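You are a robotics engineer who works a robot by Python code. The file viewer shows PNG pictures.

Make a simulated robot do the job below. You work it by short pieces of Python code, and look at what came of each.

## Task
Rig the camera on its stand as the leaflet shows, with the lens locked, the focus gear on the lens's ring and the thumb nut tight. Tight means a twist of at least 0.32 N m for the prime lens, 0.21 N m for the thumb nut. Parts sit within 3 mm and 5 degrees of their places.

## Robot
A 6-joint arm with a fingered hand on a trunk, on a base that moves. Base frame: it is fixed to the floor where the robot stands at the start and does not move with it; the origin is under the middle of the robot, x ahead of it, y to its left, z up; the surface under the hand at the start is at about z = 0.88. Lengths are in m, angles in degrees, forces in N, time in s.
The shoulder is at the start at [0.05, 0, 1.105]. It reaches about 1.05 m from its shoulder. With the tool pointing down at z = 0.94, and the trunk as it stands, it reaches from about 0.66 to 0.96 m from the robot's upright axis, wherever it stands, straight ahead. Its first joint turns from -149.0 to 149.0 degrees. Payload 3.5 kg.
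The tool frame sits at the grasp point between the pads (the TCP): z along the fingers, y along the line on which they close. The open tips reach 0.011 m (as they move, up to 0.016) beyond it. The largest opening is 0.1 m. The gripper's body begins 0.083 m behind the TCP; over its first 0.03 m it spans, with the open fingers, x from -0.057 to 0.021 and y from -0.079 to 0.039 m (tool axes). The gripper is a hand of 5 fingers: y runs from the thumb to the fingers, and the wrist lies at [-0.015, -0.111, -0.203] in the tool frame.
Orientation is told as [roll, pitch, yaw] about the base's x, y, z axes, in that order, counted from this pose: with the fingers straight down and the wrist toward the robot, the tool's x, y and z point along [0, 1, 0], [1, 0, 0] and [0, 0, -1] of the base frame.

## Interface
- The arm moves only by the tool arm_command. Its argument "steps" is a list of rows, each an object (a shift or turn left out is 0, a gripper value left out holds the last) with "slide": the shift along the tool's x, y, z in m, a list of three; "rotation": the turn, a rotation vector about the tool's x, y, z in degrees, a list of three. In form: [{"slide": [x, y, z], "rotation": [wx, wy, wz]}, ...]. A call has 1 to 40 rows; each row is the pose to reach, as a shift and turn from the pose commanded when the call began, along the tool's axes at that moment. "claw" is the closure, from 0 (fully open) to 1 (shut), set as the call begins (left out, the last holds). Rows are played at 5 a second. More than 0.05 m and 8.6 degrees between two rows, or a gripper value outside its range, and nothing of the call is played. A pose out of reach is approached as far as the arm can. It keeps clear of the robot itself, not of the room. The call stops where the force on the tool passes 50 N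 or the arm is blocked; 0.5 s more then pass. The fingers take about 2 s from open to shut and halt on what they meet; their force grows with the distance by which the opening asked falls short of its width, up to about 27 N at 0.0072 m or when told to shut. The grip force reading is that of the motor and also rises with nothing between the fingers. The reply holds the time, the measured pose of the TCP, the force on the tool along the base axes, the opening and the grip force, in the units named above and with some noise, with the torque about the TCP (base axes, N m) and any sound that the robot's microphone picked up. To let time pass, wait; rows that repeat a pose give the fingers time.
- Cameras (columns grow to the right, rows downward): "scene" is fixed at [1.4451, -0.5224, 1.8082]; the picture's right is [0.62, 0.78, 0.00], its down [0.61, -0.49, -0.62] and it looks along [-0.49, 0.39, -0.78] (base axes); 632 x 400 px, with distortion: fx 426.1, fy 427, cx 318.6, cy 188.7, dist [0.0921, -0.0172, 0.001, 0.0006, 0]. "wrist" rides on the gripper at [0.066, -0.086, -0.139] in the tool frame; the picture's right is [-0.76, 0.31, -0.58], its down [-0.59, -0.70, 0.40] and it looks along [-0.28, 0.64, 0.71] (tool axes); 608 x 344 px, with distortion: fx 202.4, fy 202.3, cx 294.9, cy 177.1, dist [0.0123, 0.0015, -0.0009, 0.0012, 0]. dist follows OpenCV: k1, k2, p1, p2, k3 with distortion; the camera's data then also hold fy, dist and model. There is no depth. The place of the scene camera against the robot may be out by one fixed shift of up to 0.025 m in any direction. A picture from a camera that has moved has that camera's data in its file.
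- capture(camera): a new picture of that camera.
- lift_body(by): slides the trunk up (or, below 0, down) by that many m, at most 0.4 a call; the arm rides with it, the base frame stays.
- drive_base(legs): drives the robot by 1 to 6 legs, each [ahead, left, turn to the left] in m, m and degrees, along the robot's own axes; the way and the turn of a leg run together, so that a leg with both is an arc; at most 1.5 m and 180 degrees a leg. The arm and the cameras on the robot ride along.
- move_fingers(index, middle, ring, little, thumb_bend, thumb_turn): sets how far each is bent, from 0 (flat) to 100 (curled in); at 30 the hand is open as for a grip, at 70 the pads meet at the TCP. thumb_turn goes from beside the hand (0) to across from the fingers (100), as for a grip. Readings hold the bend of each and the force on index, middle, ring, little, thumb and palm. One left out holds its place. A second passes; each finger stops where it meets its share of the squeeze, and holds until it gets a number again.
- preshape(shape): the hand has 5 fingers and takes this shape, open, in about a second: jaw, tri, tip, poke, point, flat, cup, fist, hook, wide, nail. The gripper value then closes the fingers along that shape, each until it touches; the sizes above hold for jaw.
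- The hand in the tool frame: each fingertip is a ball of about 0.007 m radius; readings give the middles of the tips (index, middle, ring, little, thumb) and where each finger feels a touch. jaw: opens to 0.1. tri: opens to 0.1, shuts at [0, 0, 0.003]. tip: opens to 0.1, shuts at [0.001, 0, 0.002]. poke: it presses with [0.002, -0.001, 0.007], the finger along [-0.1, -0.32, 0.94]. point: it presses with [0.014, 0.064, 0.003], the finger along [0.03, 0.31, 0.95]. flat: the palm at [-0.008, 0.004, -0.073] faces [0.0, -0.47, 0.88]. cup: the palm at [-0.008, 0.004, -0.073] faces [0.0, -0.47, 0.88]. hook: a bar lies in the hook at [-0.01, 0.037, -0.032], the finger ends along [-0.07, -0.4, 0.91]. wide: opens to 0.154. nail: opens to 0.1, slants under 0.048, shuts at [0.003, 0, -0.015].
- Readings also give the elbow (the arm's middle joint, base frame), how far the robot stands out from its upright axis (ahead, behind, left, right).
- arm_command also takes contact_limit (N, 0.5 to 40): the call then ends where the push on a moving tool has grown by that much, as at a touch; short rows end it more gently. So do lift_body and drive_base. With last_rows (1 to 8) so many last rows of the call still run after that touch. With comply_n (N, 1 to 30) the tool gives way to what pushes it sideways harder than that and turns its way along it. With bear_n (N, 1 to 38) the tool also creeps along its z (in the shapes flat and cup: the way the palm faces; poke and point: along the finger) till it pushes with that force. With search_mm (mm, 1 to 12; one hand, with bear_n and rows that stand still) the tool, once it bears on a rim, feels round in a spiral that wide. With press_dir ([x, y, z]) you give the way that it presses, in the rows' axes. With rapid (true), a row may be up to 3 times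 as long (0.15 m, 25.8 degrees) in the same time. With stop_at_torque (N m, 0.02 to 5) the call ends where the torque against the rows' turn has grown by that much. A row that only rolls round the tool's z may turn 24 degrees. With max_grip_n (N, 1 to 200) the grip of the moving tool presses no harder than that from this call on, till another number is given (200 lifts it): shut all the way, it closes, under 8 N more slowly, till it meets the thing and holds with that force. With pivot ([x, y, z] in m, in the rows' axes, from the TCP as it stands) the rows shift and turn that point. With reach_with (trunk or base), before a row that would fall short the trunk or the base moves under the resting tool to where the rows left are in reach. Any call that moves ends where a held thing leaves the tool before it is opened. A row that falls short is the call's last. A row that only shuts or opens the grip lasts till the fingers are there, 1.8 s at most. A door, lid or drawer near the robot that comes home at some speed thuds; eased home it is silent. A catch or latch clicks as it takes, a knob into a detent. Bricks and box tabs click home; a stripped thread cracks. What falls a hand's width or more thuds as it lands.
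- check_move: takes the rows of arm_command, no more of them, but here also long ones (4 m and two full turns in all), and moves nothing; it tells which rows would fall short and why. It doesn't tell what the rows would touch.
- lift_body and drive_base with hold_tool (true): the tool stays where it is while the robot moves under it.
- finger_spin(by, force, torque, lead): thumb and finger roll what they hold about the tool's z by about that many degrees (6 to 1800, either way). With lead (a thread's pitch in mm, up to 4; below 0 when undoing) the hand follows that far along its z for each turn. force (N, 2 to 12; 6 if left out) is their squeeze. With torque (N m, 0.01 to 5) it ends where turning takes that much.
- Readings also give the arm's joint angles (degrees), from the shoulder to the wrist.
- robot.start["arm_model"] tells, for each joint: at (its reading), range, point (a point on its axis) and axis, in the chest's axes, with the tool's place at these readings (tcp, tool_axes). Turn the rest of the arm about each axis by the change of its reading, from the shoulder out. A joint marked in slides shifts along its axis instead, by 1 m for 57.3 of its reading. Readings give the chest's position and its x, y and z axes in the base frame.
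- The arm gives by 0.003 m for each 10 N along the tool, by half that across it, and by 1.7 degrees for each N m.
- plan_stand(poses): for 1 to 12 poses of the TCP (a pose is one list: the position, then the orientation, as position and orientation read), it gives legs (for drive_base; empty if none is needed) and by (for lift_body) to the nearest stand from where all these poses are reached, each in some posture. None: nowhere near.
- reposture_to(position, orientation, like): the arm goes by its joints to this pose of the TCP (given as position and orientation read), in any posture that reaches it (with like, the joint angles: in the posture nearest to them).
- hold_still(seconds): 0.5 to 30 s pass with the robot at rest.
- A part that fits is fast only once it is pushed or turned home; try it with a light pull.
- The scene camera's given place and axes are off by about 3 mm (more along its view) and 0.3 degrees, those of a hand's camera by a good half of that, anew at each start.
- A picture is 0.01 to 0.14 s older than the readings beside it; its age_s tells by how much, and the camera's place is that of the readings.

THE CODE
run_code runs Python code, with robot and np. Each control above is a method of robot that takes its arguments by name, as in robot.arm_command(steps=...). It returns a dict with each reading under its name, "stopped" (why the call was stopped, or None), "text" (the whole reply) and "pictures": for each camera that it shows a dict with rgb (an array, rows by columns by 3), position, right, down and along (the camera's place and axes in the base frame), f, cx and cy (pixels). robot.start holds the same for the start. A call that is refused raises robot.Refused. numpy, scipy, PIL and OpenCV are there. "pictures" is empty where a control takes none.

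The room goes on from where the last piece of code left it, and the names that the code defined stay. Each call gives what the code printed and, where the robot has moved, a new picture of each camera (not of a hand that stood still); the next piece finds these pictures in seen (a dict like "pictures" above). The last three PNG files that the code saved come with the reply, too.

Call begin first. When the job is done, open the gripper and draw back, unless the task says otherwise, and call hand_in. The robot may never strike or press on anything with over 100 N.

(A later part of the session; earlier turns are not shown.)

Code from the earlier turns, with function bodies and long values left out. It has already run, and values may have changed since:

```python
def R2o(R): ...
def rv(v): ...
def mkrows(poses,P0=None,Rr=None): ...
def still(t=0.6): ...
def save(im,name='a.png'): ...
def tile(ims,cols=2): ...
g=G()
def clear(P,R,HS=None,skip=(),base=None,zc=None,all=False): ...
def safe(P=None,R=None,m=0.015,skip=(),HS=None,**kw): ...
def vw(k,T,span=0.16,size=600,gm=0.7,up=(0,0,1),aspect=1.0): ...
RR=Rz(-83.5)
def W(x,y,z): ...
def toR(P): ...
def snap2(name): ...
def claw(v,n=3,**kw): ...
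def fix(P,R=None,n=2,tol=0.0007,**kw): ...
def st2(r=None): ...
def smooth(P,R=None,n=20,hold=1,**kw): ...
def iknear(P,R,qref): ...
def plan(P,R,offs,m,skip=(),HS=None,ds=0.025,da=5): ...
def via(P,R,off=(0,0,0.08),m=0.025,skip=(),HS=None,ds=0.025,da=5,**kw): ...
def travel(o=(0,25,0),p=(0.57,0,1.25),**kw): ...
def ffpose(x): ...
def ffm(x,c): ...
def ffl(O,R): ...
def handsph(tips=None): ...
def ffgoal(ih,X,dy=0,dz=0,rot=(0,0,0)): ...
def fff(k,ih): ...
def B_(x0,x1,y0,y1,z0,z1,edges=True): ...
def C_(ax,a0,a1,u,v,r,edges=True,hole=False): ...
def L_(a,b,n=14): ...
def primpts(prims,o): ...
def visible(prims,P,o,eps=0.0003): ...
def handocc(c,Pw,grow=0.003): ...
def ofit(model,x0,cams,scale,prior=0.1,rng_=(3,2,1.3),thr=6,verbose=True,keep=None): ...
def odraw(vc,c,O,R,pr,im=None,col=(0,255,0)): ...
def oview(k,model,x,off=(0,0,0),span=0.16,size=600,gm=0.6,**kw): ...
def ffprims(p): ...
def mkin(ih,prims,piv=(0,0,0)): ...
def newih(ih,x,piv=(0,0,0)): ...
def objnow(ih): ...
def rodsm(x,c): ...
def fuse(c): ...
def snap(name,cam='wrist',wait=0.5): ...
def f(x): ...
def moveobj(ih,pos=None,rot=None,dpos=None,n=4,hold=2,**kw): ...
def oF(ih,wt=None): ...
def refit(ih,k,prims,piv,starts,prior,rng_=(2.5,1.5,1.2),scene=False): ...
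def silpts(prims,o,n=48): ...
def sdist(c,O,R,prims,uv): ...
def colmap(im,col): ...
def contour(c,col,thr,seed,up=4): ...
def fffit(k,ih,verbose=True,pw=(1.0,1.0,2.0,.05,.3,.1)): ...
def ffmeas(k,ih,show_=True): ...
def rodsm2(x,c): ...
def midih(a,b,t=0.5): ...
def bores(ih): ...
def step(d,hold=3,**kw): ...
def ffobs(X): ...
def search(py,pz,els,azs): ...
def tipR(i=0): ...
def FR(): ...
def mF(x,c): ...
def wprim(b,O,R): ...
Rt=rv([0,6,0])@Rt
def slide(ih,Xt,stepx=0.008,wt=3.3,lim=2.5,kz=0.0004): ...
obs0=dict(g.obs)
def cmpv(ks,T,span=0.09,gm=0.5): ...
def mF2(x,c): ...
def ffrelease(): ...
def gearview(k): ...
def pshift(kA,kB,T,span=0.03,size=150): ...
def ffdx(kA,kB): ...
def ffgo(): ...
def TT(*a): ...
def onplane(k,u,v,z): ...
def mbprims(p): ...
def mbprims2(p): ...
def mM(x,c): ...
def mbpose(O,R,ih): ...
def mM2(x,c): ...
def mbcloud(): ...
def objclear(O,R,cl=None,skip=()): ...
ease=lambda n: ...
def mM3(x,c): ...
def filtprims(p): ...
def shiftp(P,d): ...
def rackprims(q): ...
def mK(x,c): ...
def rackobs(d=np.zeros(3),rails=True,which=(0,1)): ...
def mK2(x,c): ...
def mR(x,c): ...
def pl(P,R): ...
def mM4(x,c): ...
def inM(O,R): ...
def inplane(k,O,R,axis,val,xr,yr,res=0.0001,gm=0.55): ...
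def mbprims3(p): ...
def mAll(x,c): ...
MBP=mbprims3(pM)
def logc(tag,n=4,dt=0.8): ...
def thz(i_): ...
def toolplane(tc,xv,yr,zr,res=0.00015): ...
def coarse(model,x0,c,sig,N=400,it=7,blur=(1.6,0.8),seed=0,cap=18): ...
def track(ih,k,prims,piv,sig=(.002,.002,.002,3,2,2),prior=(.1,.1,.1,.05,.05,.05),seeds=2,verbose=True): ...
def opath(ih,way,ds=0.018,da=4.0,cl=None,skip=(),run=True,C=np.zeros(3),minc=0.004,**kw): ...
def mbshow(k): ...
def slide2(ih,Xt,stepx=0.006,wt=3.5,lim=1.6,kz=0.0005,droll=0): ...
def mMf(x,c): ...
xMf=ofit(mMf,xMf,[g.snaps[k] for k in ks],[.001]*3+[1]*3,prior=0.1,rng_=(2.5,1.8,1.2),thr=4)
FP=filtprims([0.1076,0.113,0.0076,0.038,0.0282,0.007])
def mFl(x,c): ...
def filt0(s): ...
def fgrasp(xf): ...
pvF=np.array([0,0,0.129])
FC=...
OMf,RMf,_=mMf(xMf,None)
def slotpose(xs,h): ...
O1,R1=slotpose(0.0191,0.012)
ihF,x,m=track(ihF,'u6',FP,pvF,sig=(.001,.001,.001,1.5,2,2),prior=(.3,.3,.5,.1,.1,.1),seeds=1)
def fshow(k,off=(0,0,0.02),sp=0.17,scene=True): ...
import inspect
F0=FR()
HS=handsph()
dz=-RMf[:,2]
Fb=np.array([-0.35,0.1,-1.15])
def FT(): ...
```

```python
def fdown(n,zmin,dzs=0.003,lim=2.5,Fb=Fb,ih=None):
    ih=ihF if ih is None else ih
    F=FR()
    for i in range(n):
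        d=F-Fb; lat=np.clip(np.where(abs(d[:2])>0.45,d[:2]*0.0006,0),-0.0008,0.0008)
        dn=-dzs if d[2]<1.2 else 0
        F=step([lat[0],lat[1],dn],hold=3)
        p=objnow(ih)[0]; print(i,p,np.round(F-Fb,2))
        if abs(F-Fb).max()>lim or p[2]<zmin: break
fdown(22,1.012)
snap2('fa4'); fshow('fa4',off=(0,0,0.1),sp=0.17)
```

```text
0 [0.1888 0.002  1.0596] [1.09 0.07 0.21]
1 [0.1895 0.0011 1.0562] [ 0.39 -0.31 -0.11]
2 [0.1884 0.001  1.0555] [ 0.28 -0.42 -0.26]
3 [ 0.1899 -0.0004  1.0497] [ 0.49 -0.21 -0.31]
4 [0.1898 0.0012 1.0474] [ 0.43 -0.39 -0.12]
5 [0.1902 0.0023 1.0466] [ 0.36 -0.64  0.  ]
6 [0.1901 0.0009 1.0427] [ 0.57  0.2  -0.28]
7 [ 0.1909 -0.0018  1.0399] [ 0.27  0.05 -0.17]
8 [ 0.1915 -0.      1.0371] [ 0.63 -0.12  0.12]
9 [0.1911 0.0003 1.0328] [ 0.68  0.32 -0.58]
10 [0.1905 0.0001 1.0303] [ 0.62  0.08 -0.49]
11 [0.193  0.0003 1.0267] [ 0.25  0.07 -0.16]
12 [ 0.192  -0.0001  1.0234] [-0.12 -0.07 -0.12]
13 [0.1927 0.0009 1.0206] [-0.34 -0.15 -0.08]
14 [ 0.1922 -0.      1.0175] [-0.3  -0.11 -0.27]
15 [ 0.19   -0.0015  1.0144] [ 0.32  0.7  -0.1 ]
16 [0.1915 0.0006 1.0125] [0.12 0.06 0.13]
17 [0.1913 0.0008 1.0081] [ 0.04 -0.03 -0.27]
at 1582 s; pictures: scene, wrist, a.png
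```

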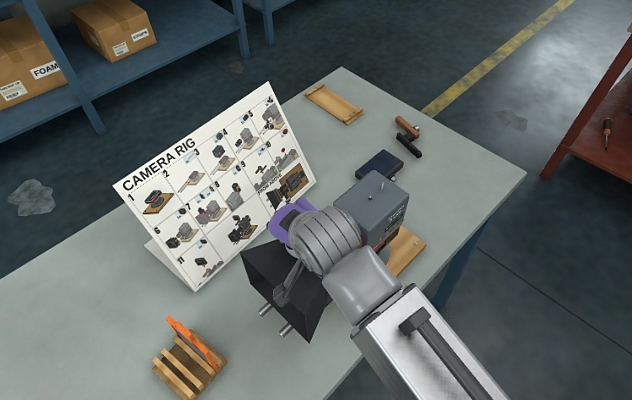

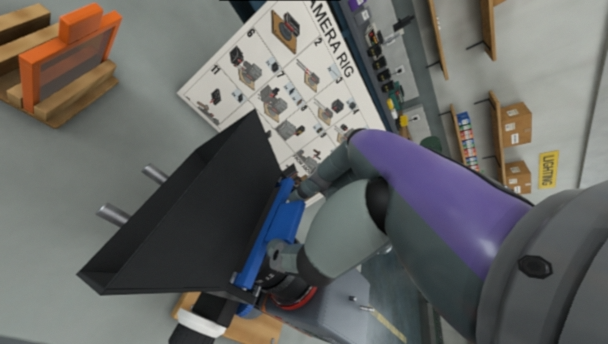

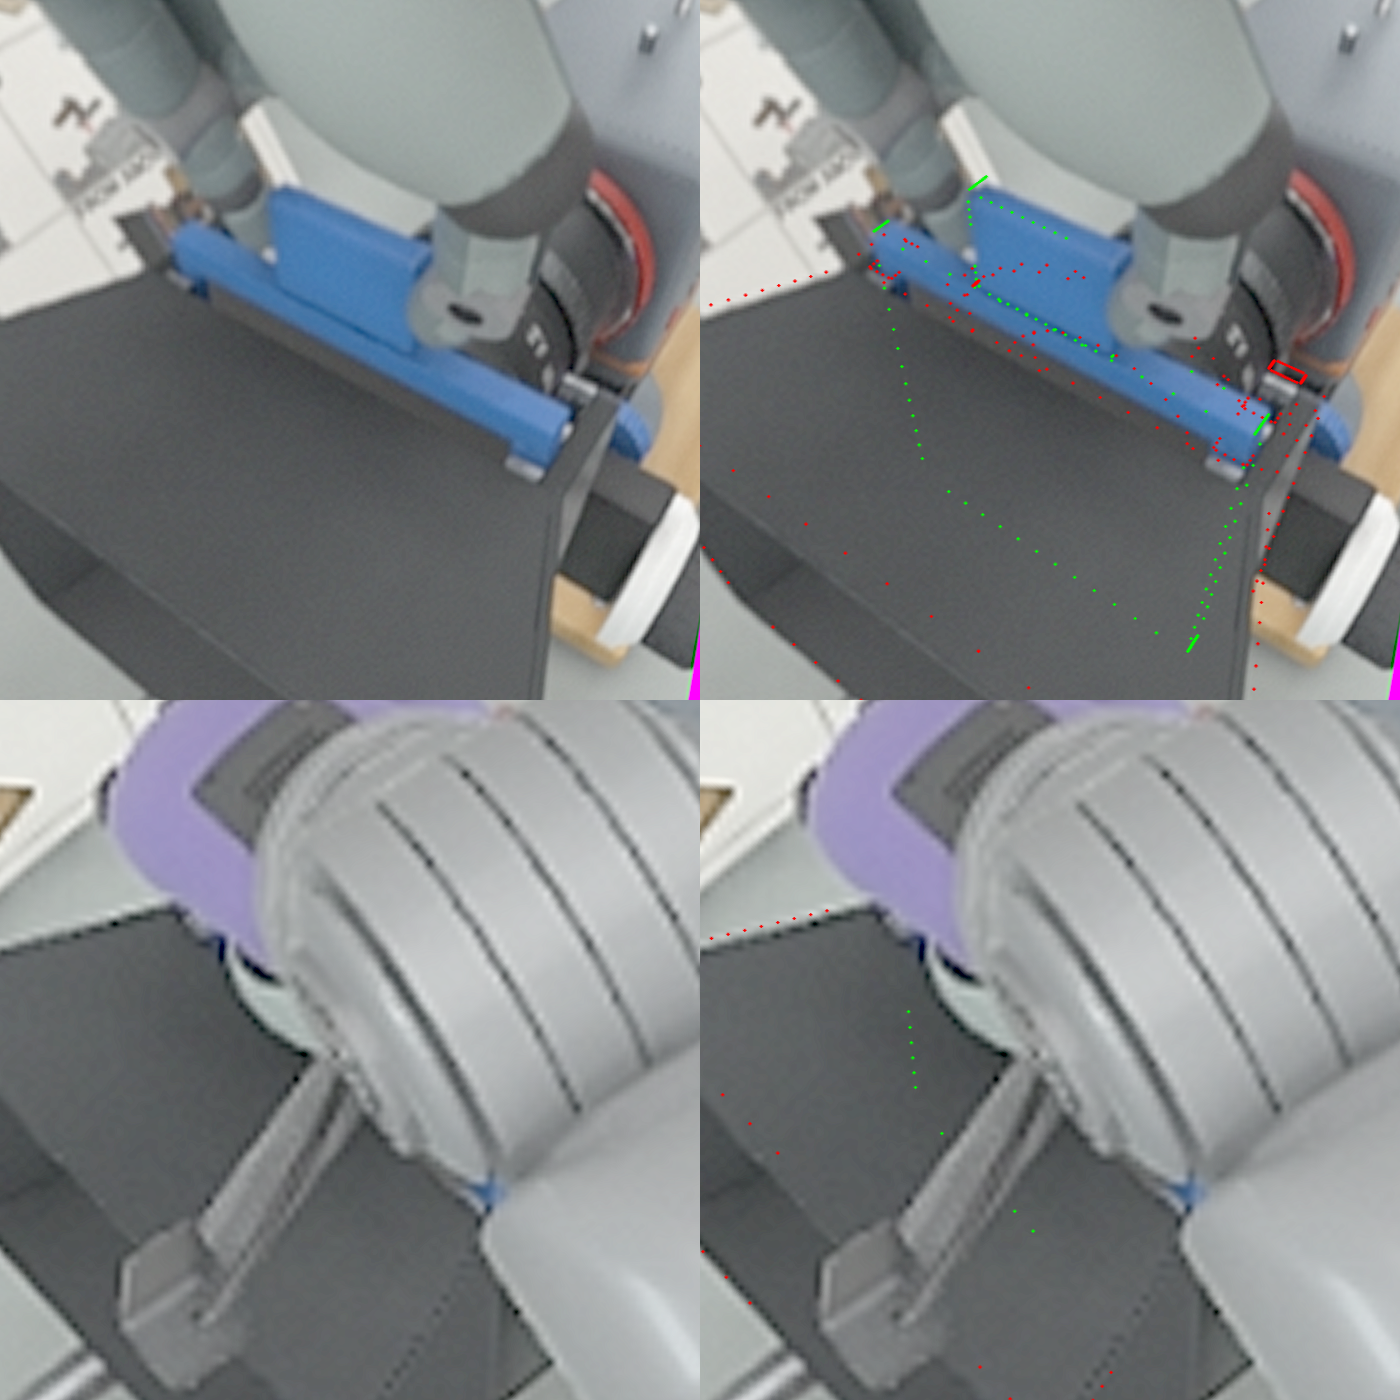

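```python
for i in range(12):
    F=step([0,0,-0.0015],hold=3); p=objnow(ihF)[0]; print(i,p,np.round(F-Fb,2))
    if (F-Fb)[2]>2.0: break
snap2('fa5'); fshow('fa5',off=(0,0,0.11),sp=0.17,scene=False)
```

```text
0 [0.1914 0.0013 1.0071] [ 0.31  0.07 -0.27]
1 [0.1907 0.0009 1.0048] [ 0.19 -0.3  -0.39]
2 [0.192  0.0004 1.0039] [ 0.15 -0.25 -0.01]
3 [0.1912 0.0004 1.0038] [ 0.13 -0.02  0.11]
4 [0.1916 0.0006 1.002 ] [ 0.31  0.01 -0.02]
5 [0.1925 0.0013 1.0013] [-0.15 -0.14 -0.36]
6 [0.1912 0.0005 0.9989] [-0.03 -0.17 -0.08]
7 [0.1911 0.0017 0.9974] [-0.05 -0.06  0.11]
8 [0.1919 0.0016 0.9963] [-0.25 -0.12  1.95]
9 [0.1919 0.0012 0.9959] [-0.2   0.44  4.53]
at 1592 s; pictures: scene, wrist, a.png
```

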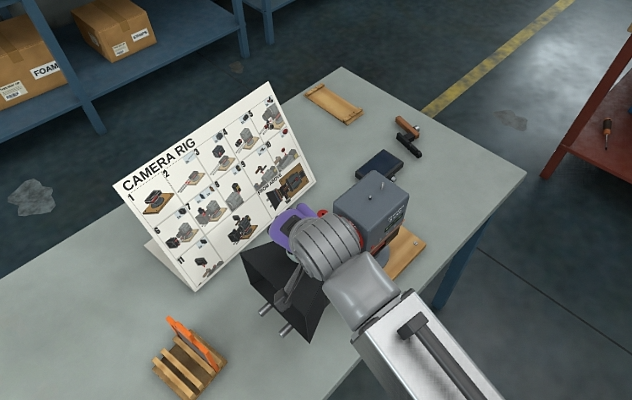

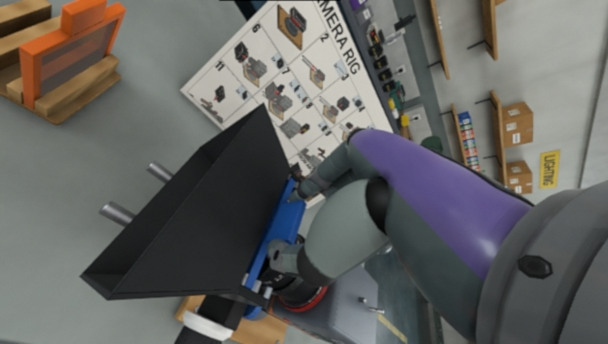

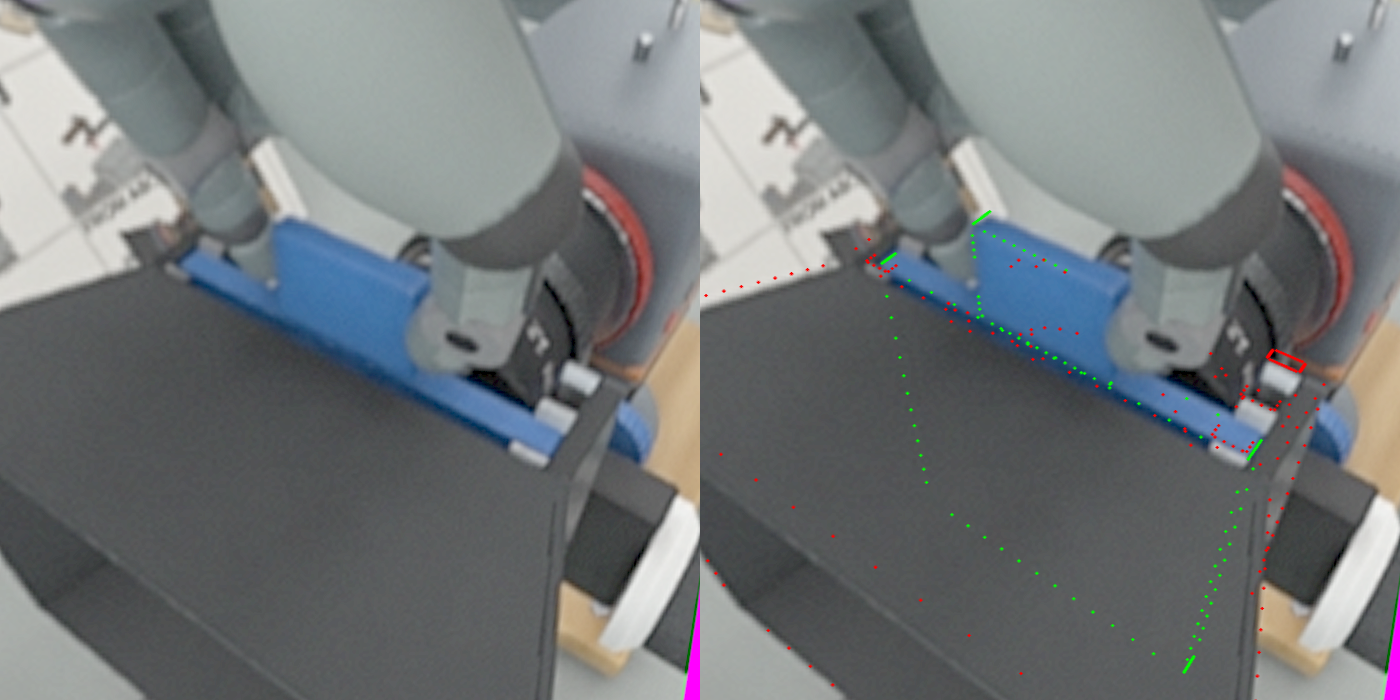

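```python
F=step([0,0,0.0015],hold=3); print(F-Fb)
PbF=(g.cP.copy(),g.cR.copy())
r=claw(0.45,5); print(r['gripper_width'],r['finger forces'],FR())
r=smooth(g.cP+[0,0,0.05],g.cR,n=8,hold=3,contact_limit=3); print(r['stopped'])
snap2('fa6')
c=g.snaps['fa6']
v=vw('fa6',OMf+RMf@[0.02,0,0.12],0.22,700,0.55)
save(tile([v['rgb'],odraw(v,c,OMf,RMf,MBP,None,(255,0,0))]))
```

```text
[ 0.1802 -0.0001  2.02  ]
0.0582 [0.0, 0.0, 0.0, 0.0, 0.1, 0.1] [0.0366 0.0562 0.09  ]
None
at 1598 s; pictures: scene, wrist, a.png
```

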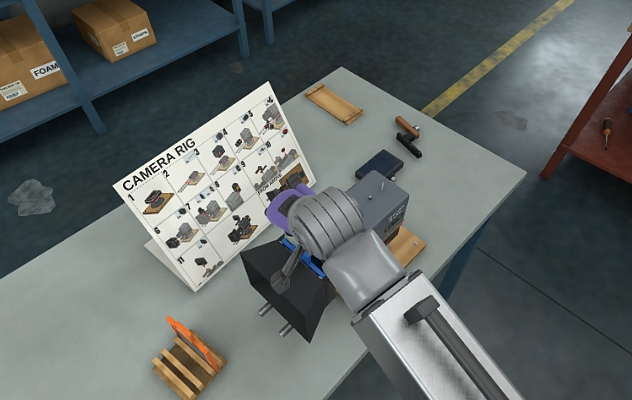

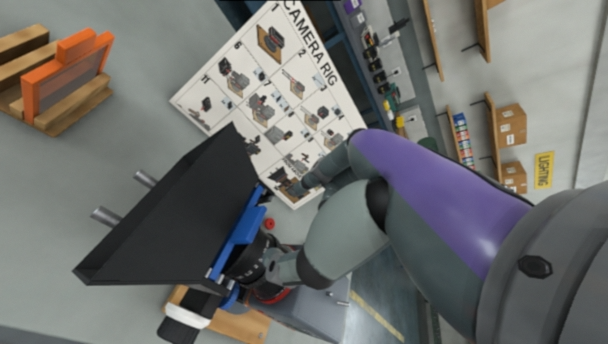

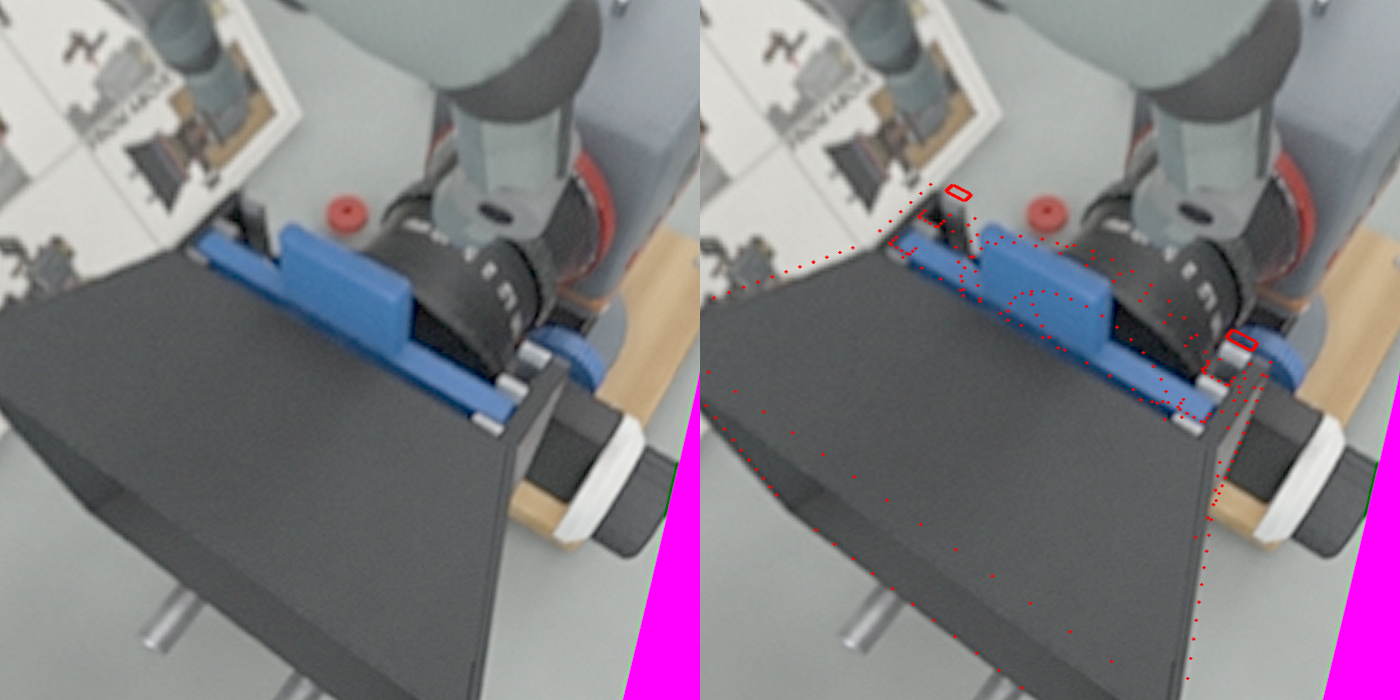

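```python
OB_,RB_=OMf+RMf@[0.0191+0.002,0,0.029],RMf
obs0['blue']=wprim(FP[1],OB_,RB_)
print(type(obs0), type(g.obs), 'blue' in g.obs)
g.obs['blue']=obs0['blue']
xo=filt0(-1); print(xo)
Pg,Rg=fgrasp(xo); print(toR(Pg),R2o(Rg))
Ph=Pg+[0,0,0.04]
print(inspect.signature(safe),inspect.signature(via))
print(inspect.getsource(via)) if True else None
```

```text
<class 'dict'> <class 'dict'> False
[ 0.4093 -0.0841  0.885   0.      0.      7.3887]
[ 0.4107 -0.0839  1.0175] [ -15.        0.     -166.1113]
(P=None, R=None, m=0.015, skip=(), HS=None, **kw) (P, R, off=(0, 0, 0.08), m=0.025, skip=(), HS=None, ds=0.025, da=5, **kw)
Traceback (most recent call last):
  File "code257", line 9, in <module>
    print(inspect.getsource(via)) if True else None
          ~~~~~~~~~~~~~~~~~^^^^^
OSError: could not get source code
at 1598 s; pictures: none, as the robot has not moved
```

```python
print(toR(g.cP))
P1=g.cP.copy(); P1[2]=1.21
r=safe(P1,g.cR,m=0.005)
P2=Ph.copy(); P2[2]=1.21
r=safe(P2,Rg,m=0.01)
r=safe(Ph,Rg,m=0.008)
st2()
snap2('fo0')
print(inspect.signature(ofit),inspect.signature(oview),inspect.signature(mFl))
```

```text
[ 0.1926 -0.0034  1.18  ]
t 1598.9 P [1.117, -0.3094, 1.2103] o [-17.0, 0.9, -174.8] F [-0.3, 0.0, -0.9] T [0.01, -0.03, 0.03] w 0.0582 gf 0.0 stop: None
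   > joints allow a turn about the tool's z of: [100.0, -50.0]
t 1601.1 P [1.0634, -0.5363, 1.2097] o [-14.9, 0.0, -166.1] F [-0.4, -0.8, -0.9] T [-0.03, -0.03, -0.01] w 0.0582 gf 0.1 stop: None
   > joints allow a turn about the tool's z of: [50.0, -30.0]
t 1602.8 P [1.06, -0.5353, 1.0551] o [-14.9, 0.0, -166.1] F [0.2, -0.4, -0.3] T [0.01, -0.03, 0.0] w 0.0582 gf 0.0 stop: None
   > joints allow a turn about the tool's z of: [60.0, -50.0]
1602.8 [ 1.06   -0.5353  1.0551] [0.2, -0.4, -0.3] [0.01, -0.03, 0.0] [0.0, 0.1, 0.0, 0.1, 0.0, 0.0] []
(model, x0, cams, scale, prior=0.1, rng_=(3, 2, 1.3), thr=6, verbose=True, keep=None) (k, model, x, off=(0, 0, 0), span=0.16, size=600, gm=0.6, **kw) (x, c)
at 1603 s; pictures: scene, wrist
```

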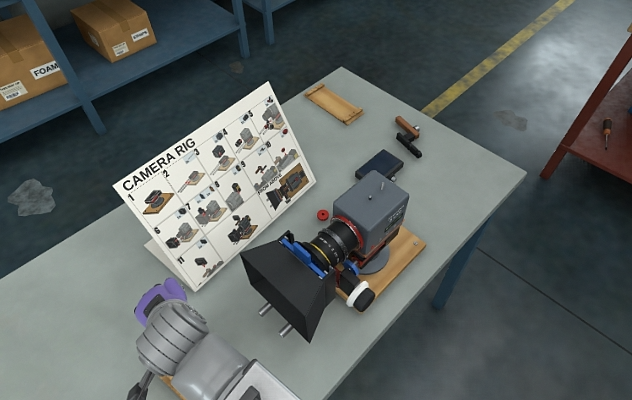

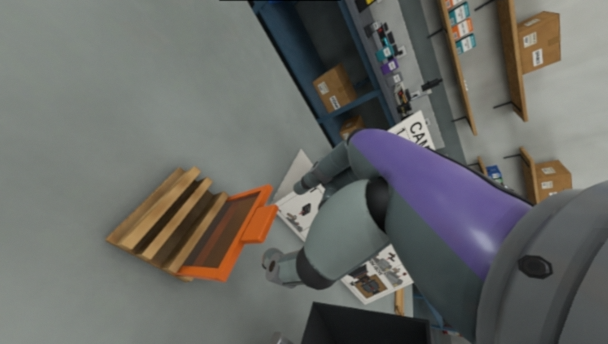

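```python
res=ofit(mFl,xo,[g.snaps[k] for k in ('fo0','fa5','fa6','fa3')],np.array([0.002,0.002,0.0007,0.7,2,1.5]))
print(res)
xo1=res[0] if isinstance(res,tuple) else res
save(tile([oview('fo0',mFl,xo1,off=(0,0,0.08),span=0.2,size=700),oview('fa5',mFl,xo1,off=(0,0,0.08),span=0.2,size=700)]))
```

```text
fit [ 0.4085 -0.0835  0.8843  0.3152  0.1293  7.549 ] n [137, 124, 139, 161] med 0.27
[ 0.4085 -0.0835  0.8843  0.3152  0.1293  7.549 ]
at 1603 s; pictures: a.png
```

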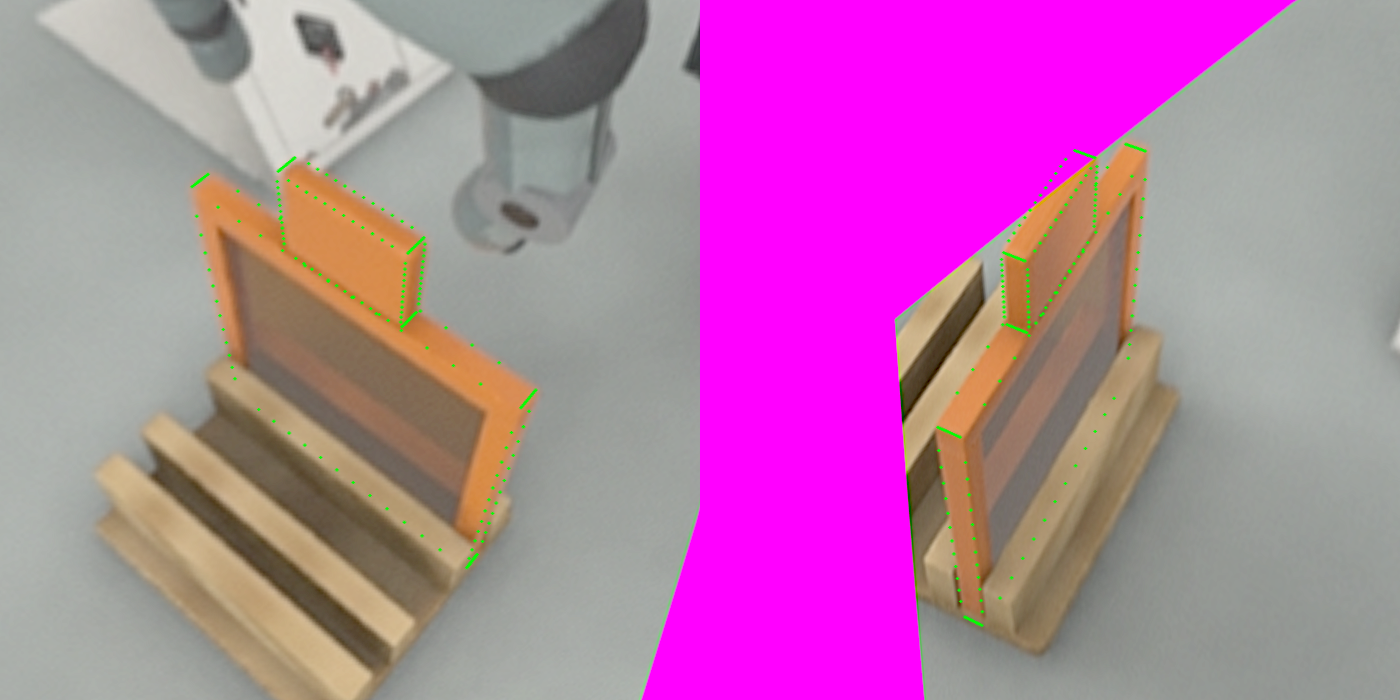

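```python
Pg,Rg=fgrasp(xo1)
print(clear(Pg,Rg,handsph(),('k5','k6')))
r=smooth(Pg+[0,0,0.02],Rg,n=5,hold=2,contact_limit=3)
r=smooth(Pg,Rg,n=6,hold=3,contact_limit=2); print(r['stopped'])
fix(Pg,Rg) if False else None
print(toR(g.P)-toR(Pg))
O,R,_=mFl(xo1,None); inM(O,R)
```

```text
(0.09031231472374024, 'k3')
None
[ 0.0006  0.0009 -0.0008]
tips [[0.0025, -0.034, 0.1279], [0.0017, 0.0131, 0.1659], [-0.0092, 0.0163, 0.1775], [-0.0165, 0.0178, 0.1872], [0.0011, 0.0366, 0.1293]]
touch []
at 1607 s; pictures: scene, wrist
```

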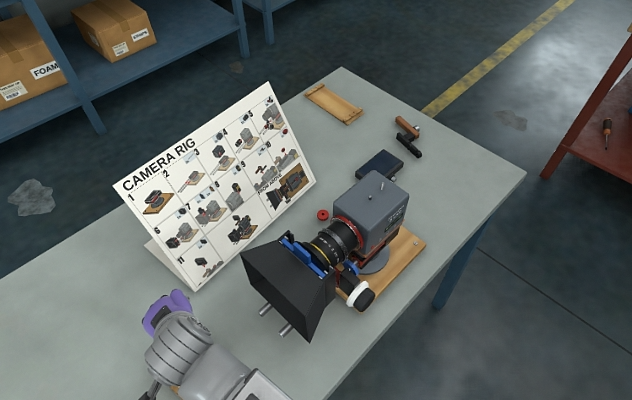

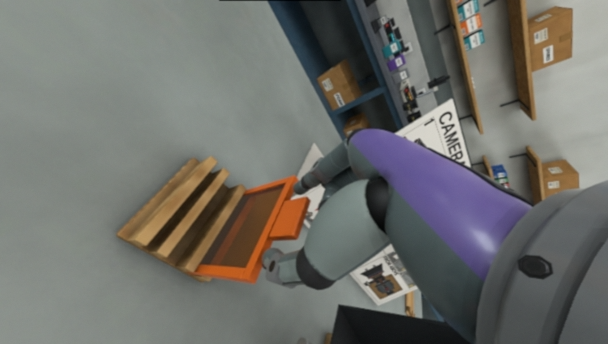

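```python
O,R,_=mFl(xo1,None)
print('blue in-hand TCP in filter frame',-ihF[1].T@ihF[0],' now',R.T@(g.P-O))
r=smooth(g.cP+R@[-0.0012,-0.001,0.0005],g.cR,n=2,hold=3)
print(R.T@(g.P-O)); inM(O,R)
r=claw(1.0,9,max_grip_n=6); st2(); inM(O,R)
snap2('fo1')
```

```text
blue in-hand TCP in filter frame [ 0.0012 -0.0034  0.1337]  now [0.0021 0.0008 0.1317]
[ 0.0004 -0.0009  0.1318]
tips [[0.0008, -0.0357, 0.128], [-0.0, 0.0113, 0.166], [-0.0109, 0.0145, 0.1776], [-0.0182, 0.016, 0.1873], [-0.0005, 0.0349, 0.1294]]
touch []
1611.2 [ 1.0595 -0.5348  1.0157] [0.05, -0.11, 0.01] [-0.03, -0.01, -0.04] [7.0, 0.1, 0.0, 0.0, 6.8, 0.0] [0.0042, None, None, None, 0.003]
tips [[-0.001, -0.0221, 0.128], [0.0049, 0.0149, 0.1807], [-0.007, 0.0179, 0.1897], [-0.0137, 0.0161, 0.2], [0.0002, 0.0284, 0.1284]]
touch [[-0.0008, -0.0163, 0.1273], None, None, None, [-0.0002, 0.0234, 0.1284]]
at 1612 s; pictures: scene, wrist
```

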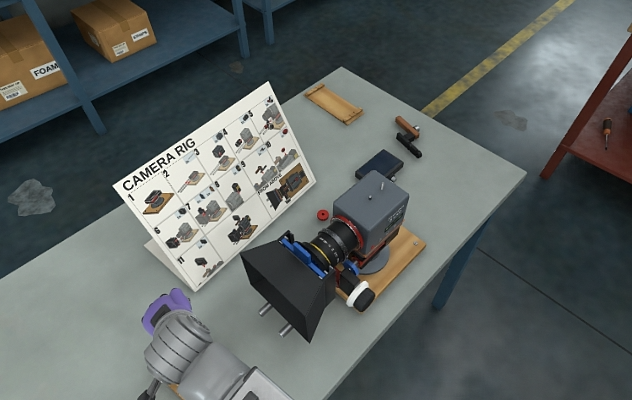

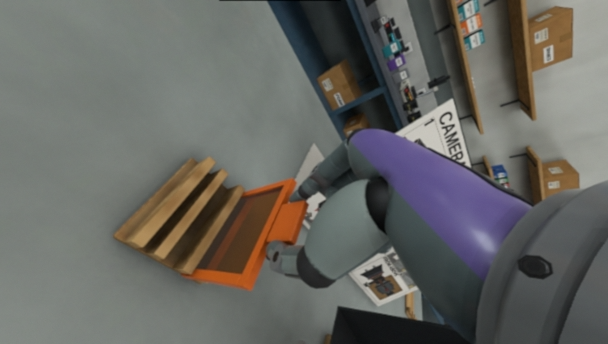

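```python
ihB=ihF
O=O+R@[0,0.0035,0]
ihF=(g.R.T@(O-g.P),g.R.T@R)
r=smooth(g.cP+R@[0,0,0.055],g.cR,n=12,hold=3,contact_limit=3); print(r['stopped'],FR())
snap2('fo2')
ihF=track(ihF,'fo2',FP,pvF)
if isinstance(ihF,tuple) and len(ihF)!=2: print(ihF)
print(objnow(ihF))
fshow('fo2',off=(0,0,0.07),sp=0.2,scene=False)
```

```text
None [ 0.1355 -0.1362 -1.25  ]
fo2 moved [-2.6 -1.9  6. ] [ 1.4 -3.1 -0.5] score 10.66
((array([ 0.0365, -0.0051,  0.12  ]), array([[ 0.9499,  0.002 , -0.3126],
       [ 0.0091, -0.9997,  0.0212],
       [-0.3124, -0.023 , -0.9497]])), array([-0.0026, -0.0019,  0.006 ,  1.3534, -3.104 , -0.5316]), <function mkin.<locals>.m at 0x7f91cfc7f560>)
Traceback (most recent call last):
  File "code262", line 8, in <module>
    print(objnow(ihF))
          ~~~~~~^^^^^
  File "code123", line 12, in objnow
    def objnow(ih): return toR(g.P+g.R@ih[0]),Rot.from_matrix(RR.T@g.R@ih[1]).as_rotvec(degrees=True)
                                   ~~~^~~~~~
ValueError: setting an array element with a sequence. The requested array has an inhomogeneous shape after 2 dimensions. The detected shape was (2, 3) + inhomogeneous part.
at 1616 s; pictures: scene, wrist
```

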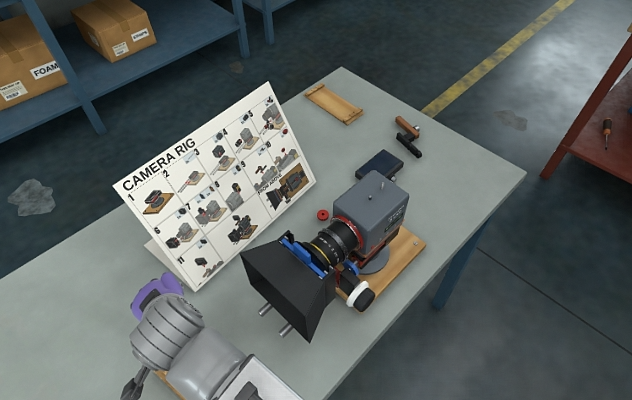

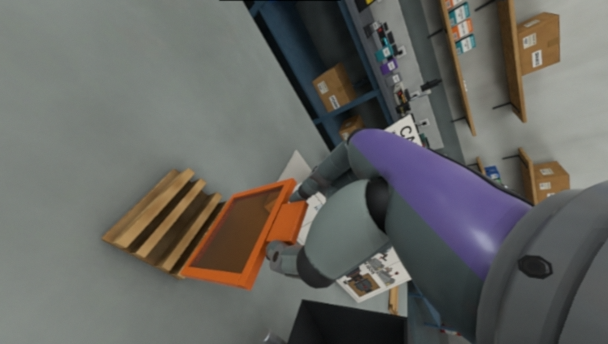

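```python
ihT=ihF[0]
c=g.snaps['fo1']; print([k for k in c.keys()])
ih0=(c['R'].T@(O-c['P']),c['R'].T@R) if 'R' in c else None
print(ih0, ihB)
m=mkin(ih0,FP,pvF)
x=ofit(m,np.zeros(6),[g.snaps['fo2']],np.array([0.001,0.001,0.001,1.5,3,1.5]))
x1=ofit(m,np.zeros(6),[g.snaps['fo1']],np.array([0.001,0.001,0.001,1.5,3,1.5]))
mT=mkin(ihT,FP,pvF)
save(tile([oview('fo2',m,x,off=(0,0,0.07),span=0.18,size=700),oview('fo2',mT,np.zeros(6),off=(0,0,0.07),span=0.18,size=700)]))
```

```text
['position', 'right', 'down', 'along', 'f', 'cx', 'cy', 'fy', 'dist', 'model', 'age_s', 'rgb', 'tP', 'tR', 'base', 'tips', 'zc']
None (array([ 0.0369, -0.002 ,  0.1285]), array([[ 0.9584, -0.0086, -0.2852],
       [-0.012 , -0.9999, -0.0102],
       [-0.285 ,  0.0132, -0.9584]]))
Traceback (most recent call last):
  File "code263", line 6, in <module>
    x=ofit(m,np.zeros(6),[g.snaps['fo2']],np.array([0.001,0.001,0.001,1.5,3,1.5]))
  File "code123", line 6, in m
    Rd=rv(x[3:6]); O=ih[0]+ih[1]@(x[:3]+piv-Rd@piv); O=c['tP']+c['tR']@O
                     ~~^^^
TypeError: 'NoneType' object is not subscriptable
at 1616 s; pictures: none, as the robot has not moved
```

```python
ih0=(c['tR'].T@(O-c['tP']),c['tR'].T@R)
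print(ih0, ihB)
m=mkin(ih0,FP,pvF)
x=ofit(m,np.zeros(6),[g.snaps['fo2']],np.array([0.001,0.001,0.001,1.5,3,1.5]))
x1=ofit(m,np.zeros(6),[g.snaps['fo1']],np.array([0.001,0.001,0.001,1.5,3,1.5]))
mT=mkin(ihT,FP,pvF)
save(tile([oview('fo2',m,x,off=(0,0,0.07),span=0.18,size=700),oview('fo2',mT,np.zeros(6),off=(0,0,0.07),span=0.18,size=700)]))
```

```text
(array([ 0.0339, -0.004 ,  0.1271]), array([[ 0.9654, -0.0002, -0.2606],
       [-0.0007, -1.    , -0.0022],
       [-0.2606,  0.0023, -0.9654]])) (array([ 0.0369, -0.002 ,  0.1285]), array([[ 0.9584, -0.0086, -0.2852],
       [-0.012 , -0.9999, -0.0102],
       [-0.285 ,  0.0132, -0.9584]]))
fit [ 0.0001  0.0007  0.0006 -0.2149 -0.957  -0.0153] n [117] med 0.11
fit [-0.0005  0.0003 -0.0002 -0.9466 -0.2585 -0.0224] n [111] med 0.23
at 1616 s; pictures: a.png
```

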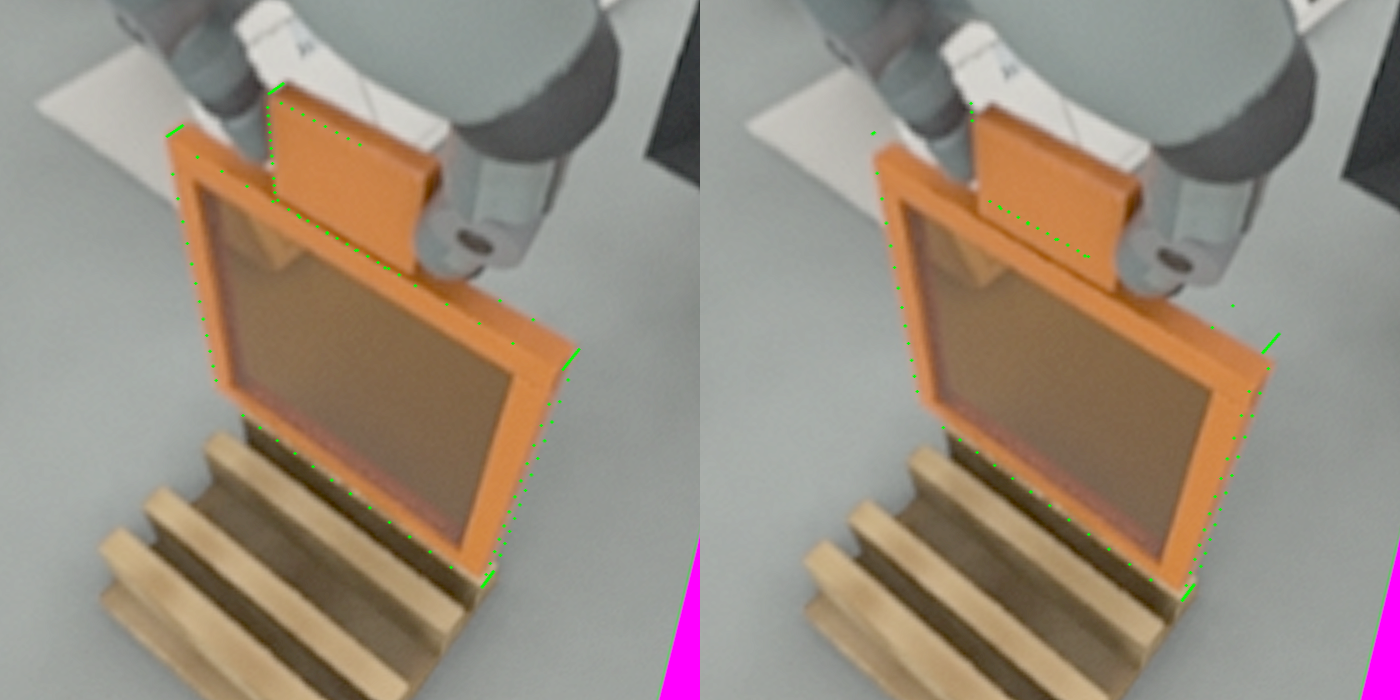

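```python
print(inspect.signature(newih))
ihF=newih(m,x,g.snaps['fo2']) if len(inspect.signature(newih).parameters)==3 else None
print(ihF)
for k in ('k5','k6'):
    g.obs.pop(k,None); obs0.pop(k,None)
O1=g.cP+g.cR@ihF[0]; R1=g.cR@ihF[1]
Ot,Rt=slotpose(0.0053+0.0015,0.045)
O1h=O1.copy(); O1h[2]=Ot[2]
r=opath(ihF,[(O1h,R1),(Ot,Rt)],cl=FC,C=np.array([0,0,0.12]),skip=('k0','k1','k2','k3','k4'))
print(objnow(ihF),FR())
```

```text
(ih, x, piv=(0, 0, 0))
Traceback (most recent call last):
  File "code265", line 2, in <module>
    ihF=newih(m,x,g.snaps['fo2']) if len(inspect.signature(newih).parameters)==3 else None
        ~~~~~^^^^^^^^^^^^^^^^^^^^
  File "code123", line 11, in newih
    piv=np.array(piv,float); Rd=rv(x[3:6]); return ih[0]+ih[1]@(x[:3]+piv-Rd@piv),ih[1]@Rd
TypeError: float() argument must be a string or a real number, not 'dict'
at 1616 s; pictures: none, as the robot has not moved
```

```python
ihF=newih(ih0,x,pvF)
print(ihF)
for k in ('k5','k6'):
    g.obs.pop(k,None); obs0.pop(k,None)
O1=g.cP+g.cR@ihF[0]; R1=g.cR@ihF[1]
Ot,Rt=slotpose(0.0053+0.0015,0.045)
O1h=O1.copy(); O1h[2]=Ot[2]
r=opath(ihF,[(O1h,R1),(Ot,Rt)],cl=FC,C=np.array([0,0,0.12]),skip=('k0','k1','k2','k3','k4'))
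print(objnow(ihF),FR())
snap2('fo3')
m=mkin(ihF,FP,pvF)
x=ofit(m,np.zeros(6),[g.snaps['fo3']],np.array([0.001,0.001,0.001,1.5,3,1.5]))
fshow('fo3',off=(0,0,0.02),sp=0.2)
```

```text
(array([ 0.036 , -0.0042,  0.1259]), array([[ 0.9609,  0.0011, -0.2767],
       [-0.0005, -1.    , -0.0059],
       [-0.2767,  0.0058, -0.9609]]))
rows 41 hand (0.106, 'mb') thing (0.017, 'blue') every row is in reach
(array([ 0.1763, -0.0009,  1.1559]), array([0.56  , 0.536 , 0.3369])) [-0.0226 -0.1987 -1.    ]
fit [-0.0005 -0.0003 -0.0007 -0.4613 -0.2024  0.5688] n [112] med 0.17
at 1625 s; pictures: scene, wrist, a.png
```

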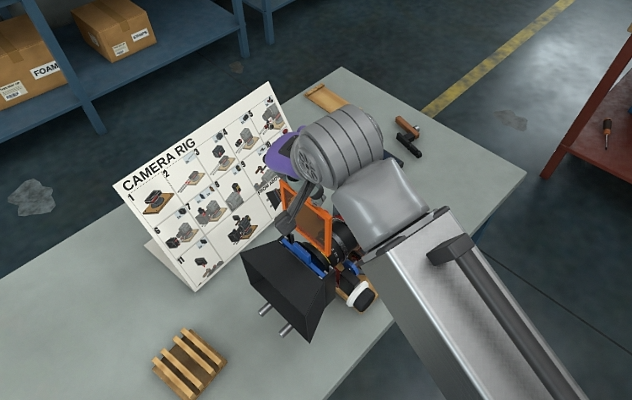

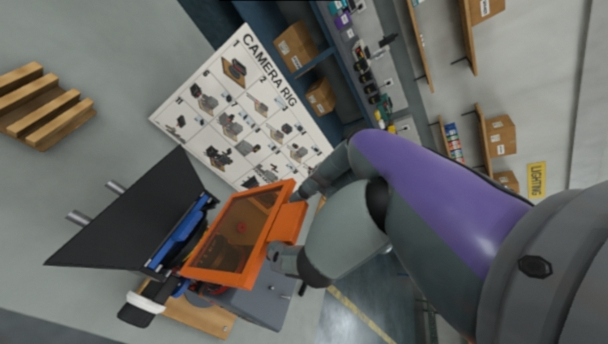

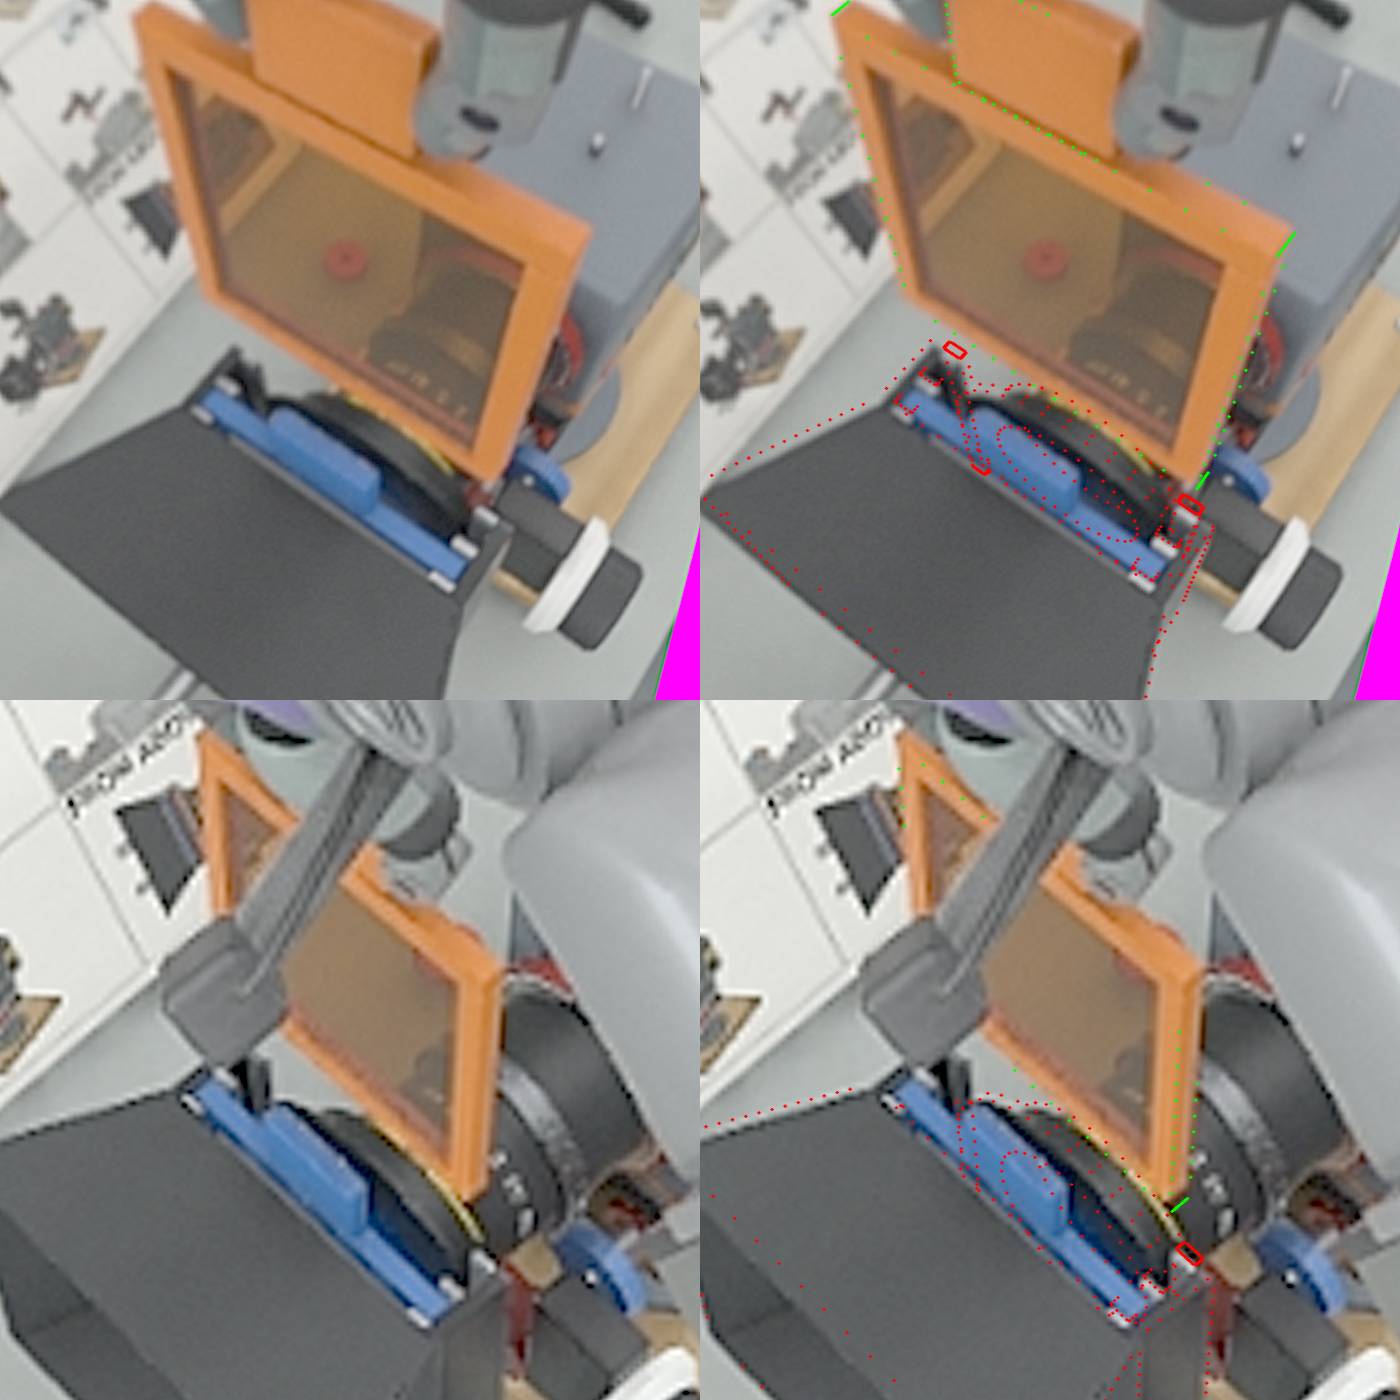

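```python
def mM(x,c): return W(*x[:3]),RR@rv(x[3:6]),MBP
print(xMf)
for ks in (['fa0'],['fa2'],['fa3'],['fa5'],['fa6'],['fo3'],['fa6','fo3','fa5']):
    xx=ofit(mM,xMf+np.array([0.001,0,0,0,0,0]),[g.snaps[k] for k in ks],np.array([0.002,0.001,0.001,0.7,1,0.7]),rng_=(4,3,2,1.3))
xM3=xx
save(tile([oview('fo3',mM,xx,off=(0.02,0,0.1),span=0.2,size=700),oview('fa6',mM,xx,off=(0.02,0,0.1),span=0.2,size=700)]))
```

```text
[0.1674 0.0017 0.9686 0.9774 0.4851 0.4521]
fit [0.1685 0.     0.9671 0.5711 0.8808 0.3538] n [200] med 0.16
fit [0.1676 0.0014 0.9671 0.5809 1.1091 0.4866] n [202] med 0.17
fit [ 0.1679  0.0002  0.9675  0.5805  0.9764 -0.2462] n [149] med 0.17
fit [0.1666 0.0006 0.968  0.2006 1.9863 0.6506] n [171] med 0.21
fit [ 0.1675 -0.0002  0.9716 -0.0814  2.3464  0.5126] n [202] med 0.23
fit [0.1681 0.0053 0.969  2.0546 1.8897 0.6319] n [310] med 0.24
fit [0.1673 0.0006 0.9679 0.2654 1.9294 0.7234] n [233, 317, 160] med 0.32
at 1625 s; pictures: a.png
```

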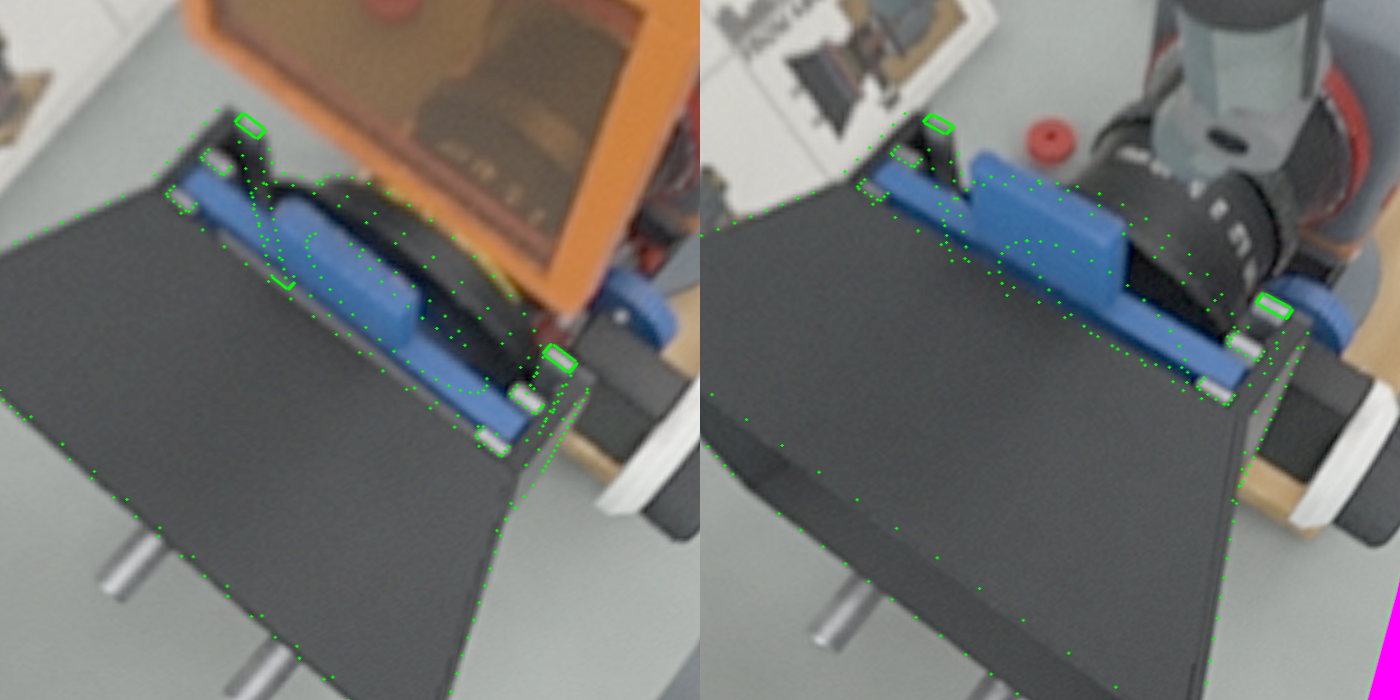

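```python
xMf0=xMf.copy()
xMf=np.array([0.1675,0.0006,0.9679,0.35,1.85,0.6]); OMf,RMf,_=mM(xMf,None)
ihF=newih(ihF,x*0.5,pvF)
Ot,Rt=slotpose(0.0053,0.035); print(toR(Ot))
Ot2,_=slotpose(0.0053,0.004); print(toR(Ot2))
Pt,Rtt=mbpose(Ot,Rt,ihF)
r=smooth(Pt,Rtt,n=4,hold=2)
Pt,Rtt=mbpose(Ot2,Rt,ihF)
r=smooth(Pt,Rtt,n=8,hold=3,contact_limit=2); print(r['stopped'],objnow(ihF),FR())
snap2('fo4'); fshow('fo4',off=(0,0,0.0),sp=0.15)
```

```text
[ 0.1785 -0.0004  1.1448]
[ 0.1775 -0.0002  1.1139]
None (array([0.1772, 0.0008, 1.1135]), array([0.1312, 1.8327, 0.6366])) [ 0.1337  0.025  -1.38  ]
at 1630 s; pictures: scene, wrist, a.png
```

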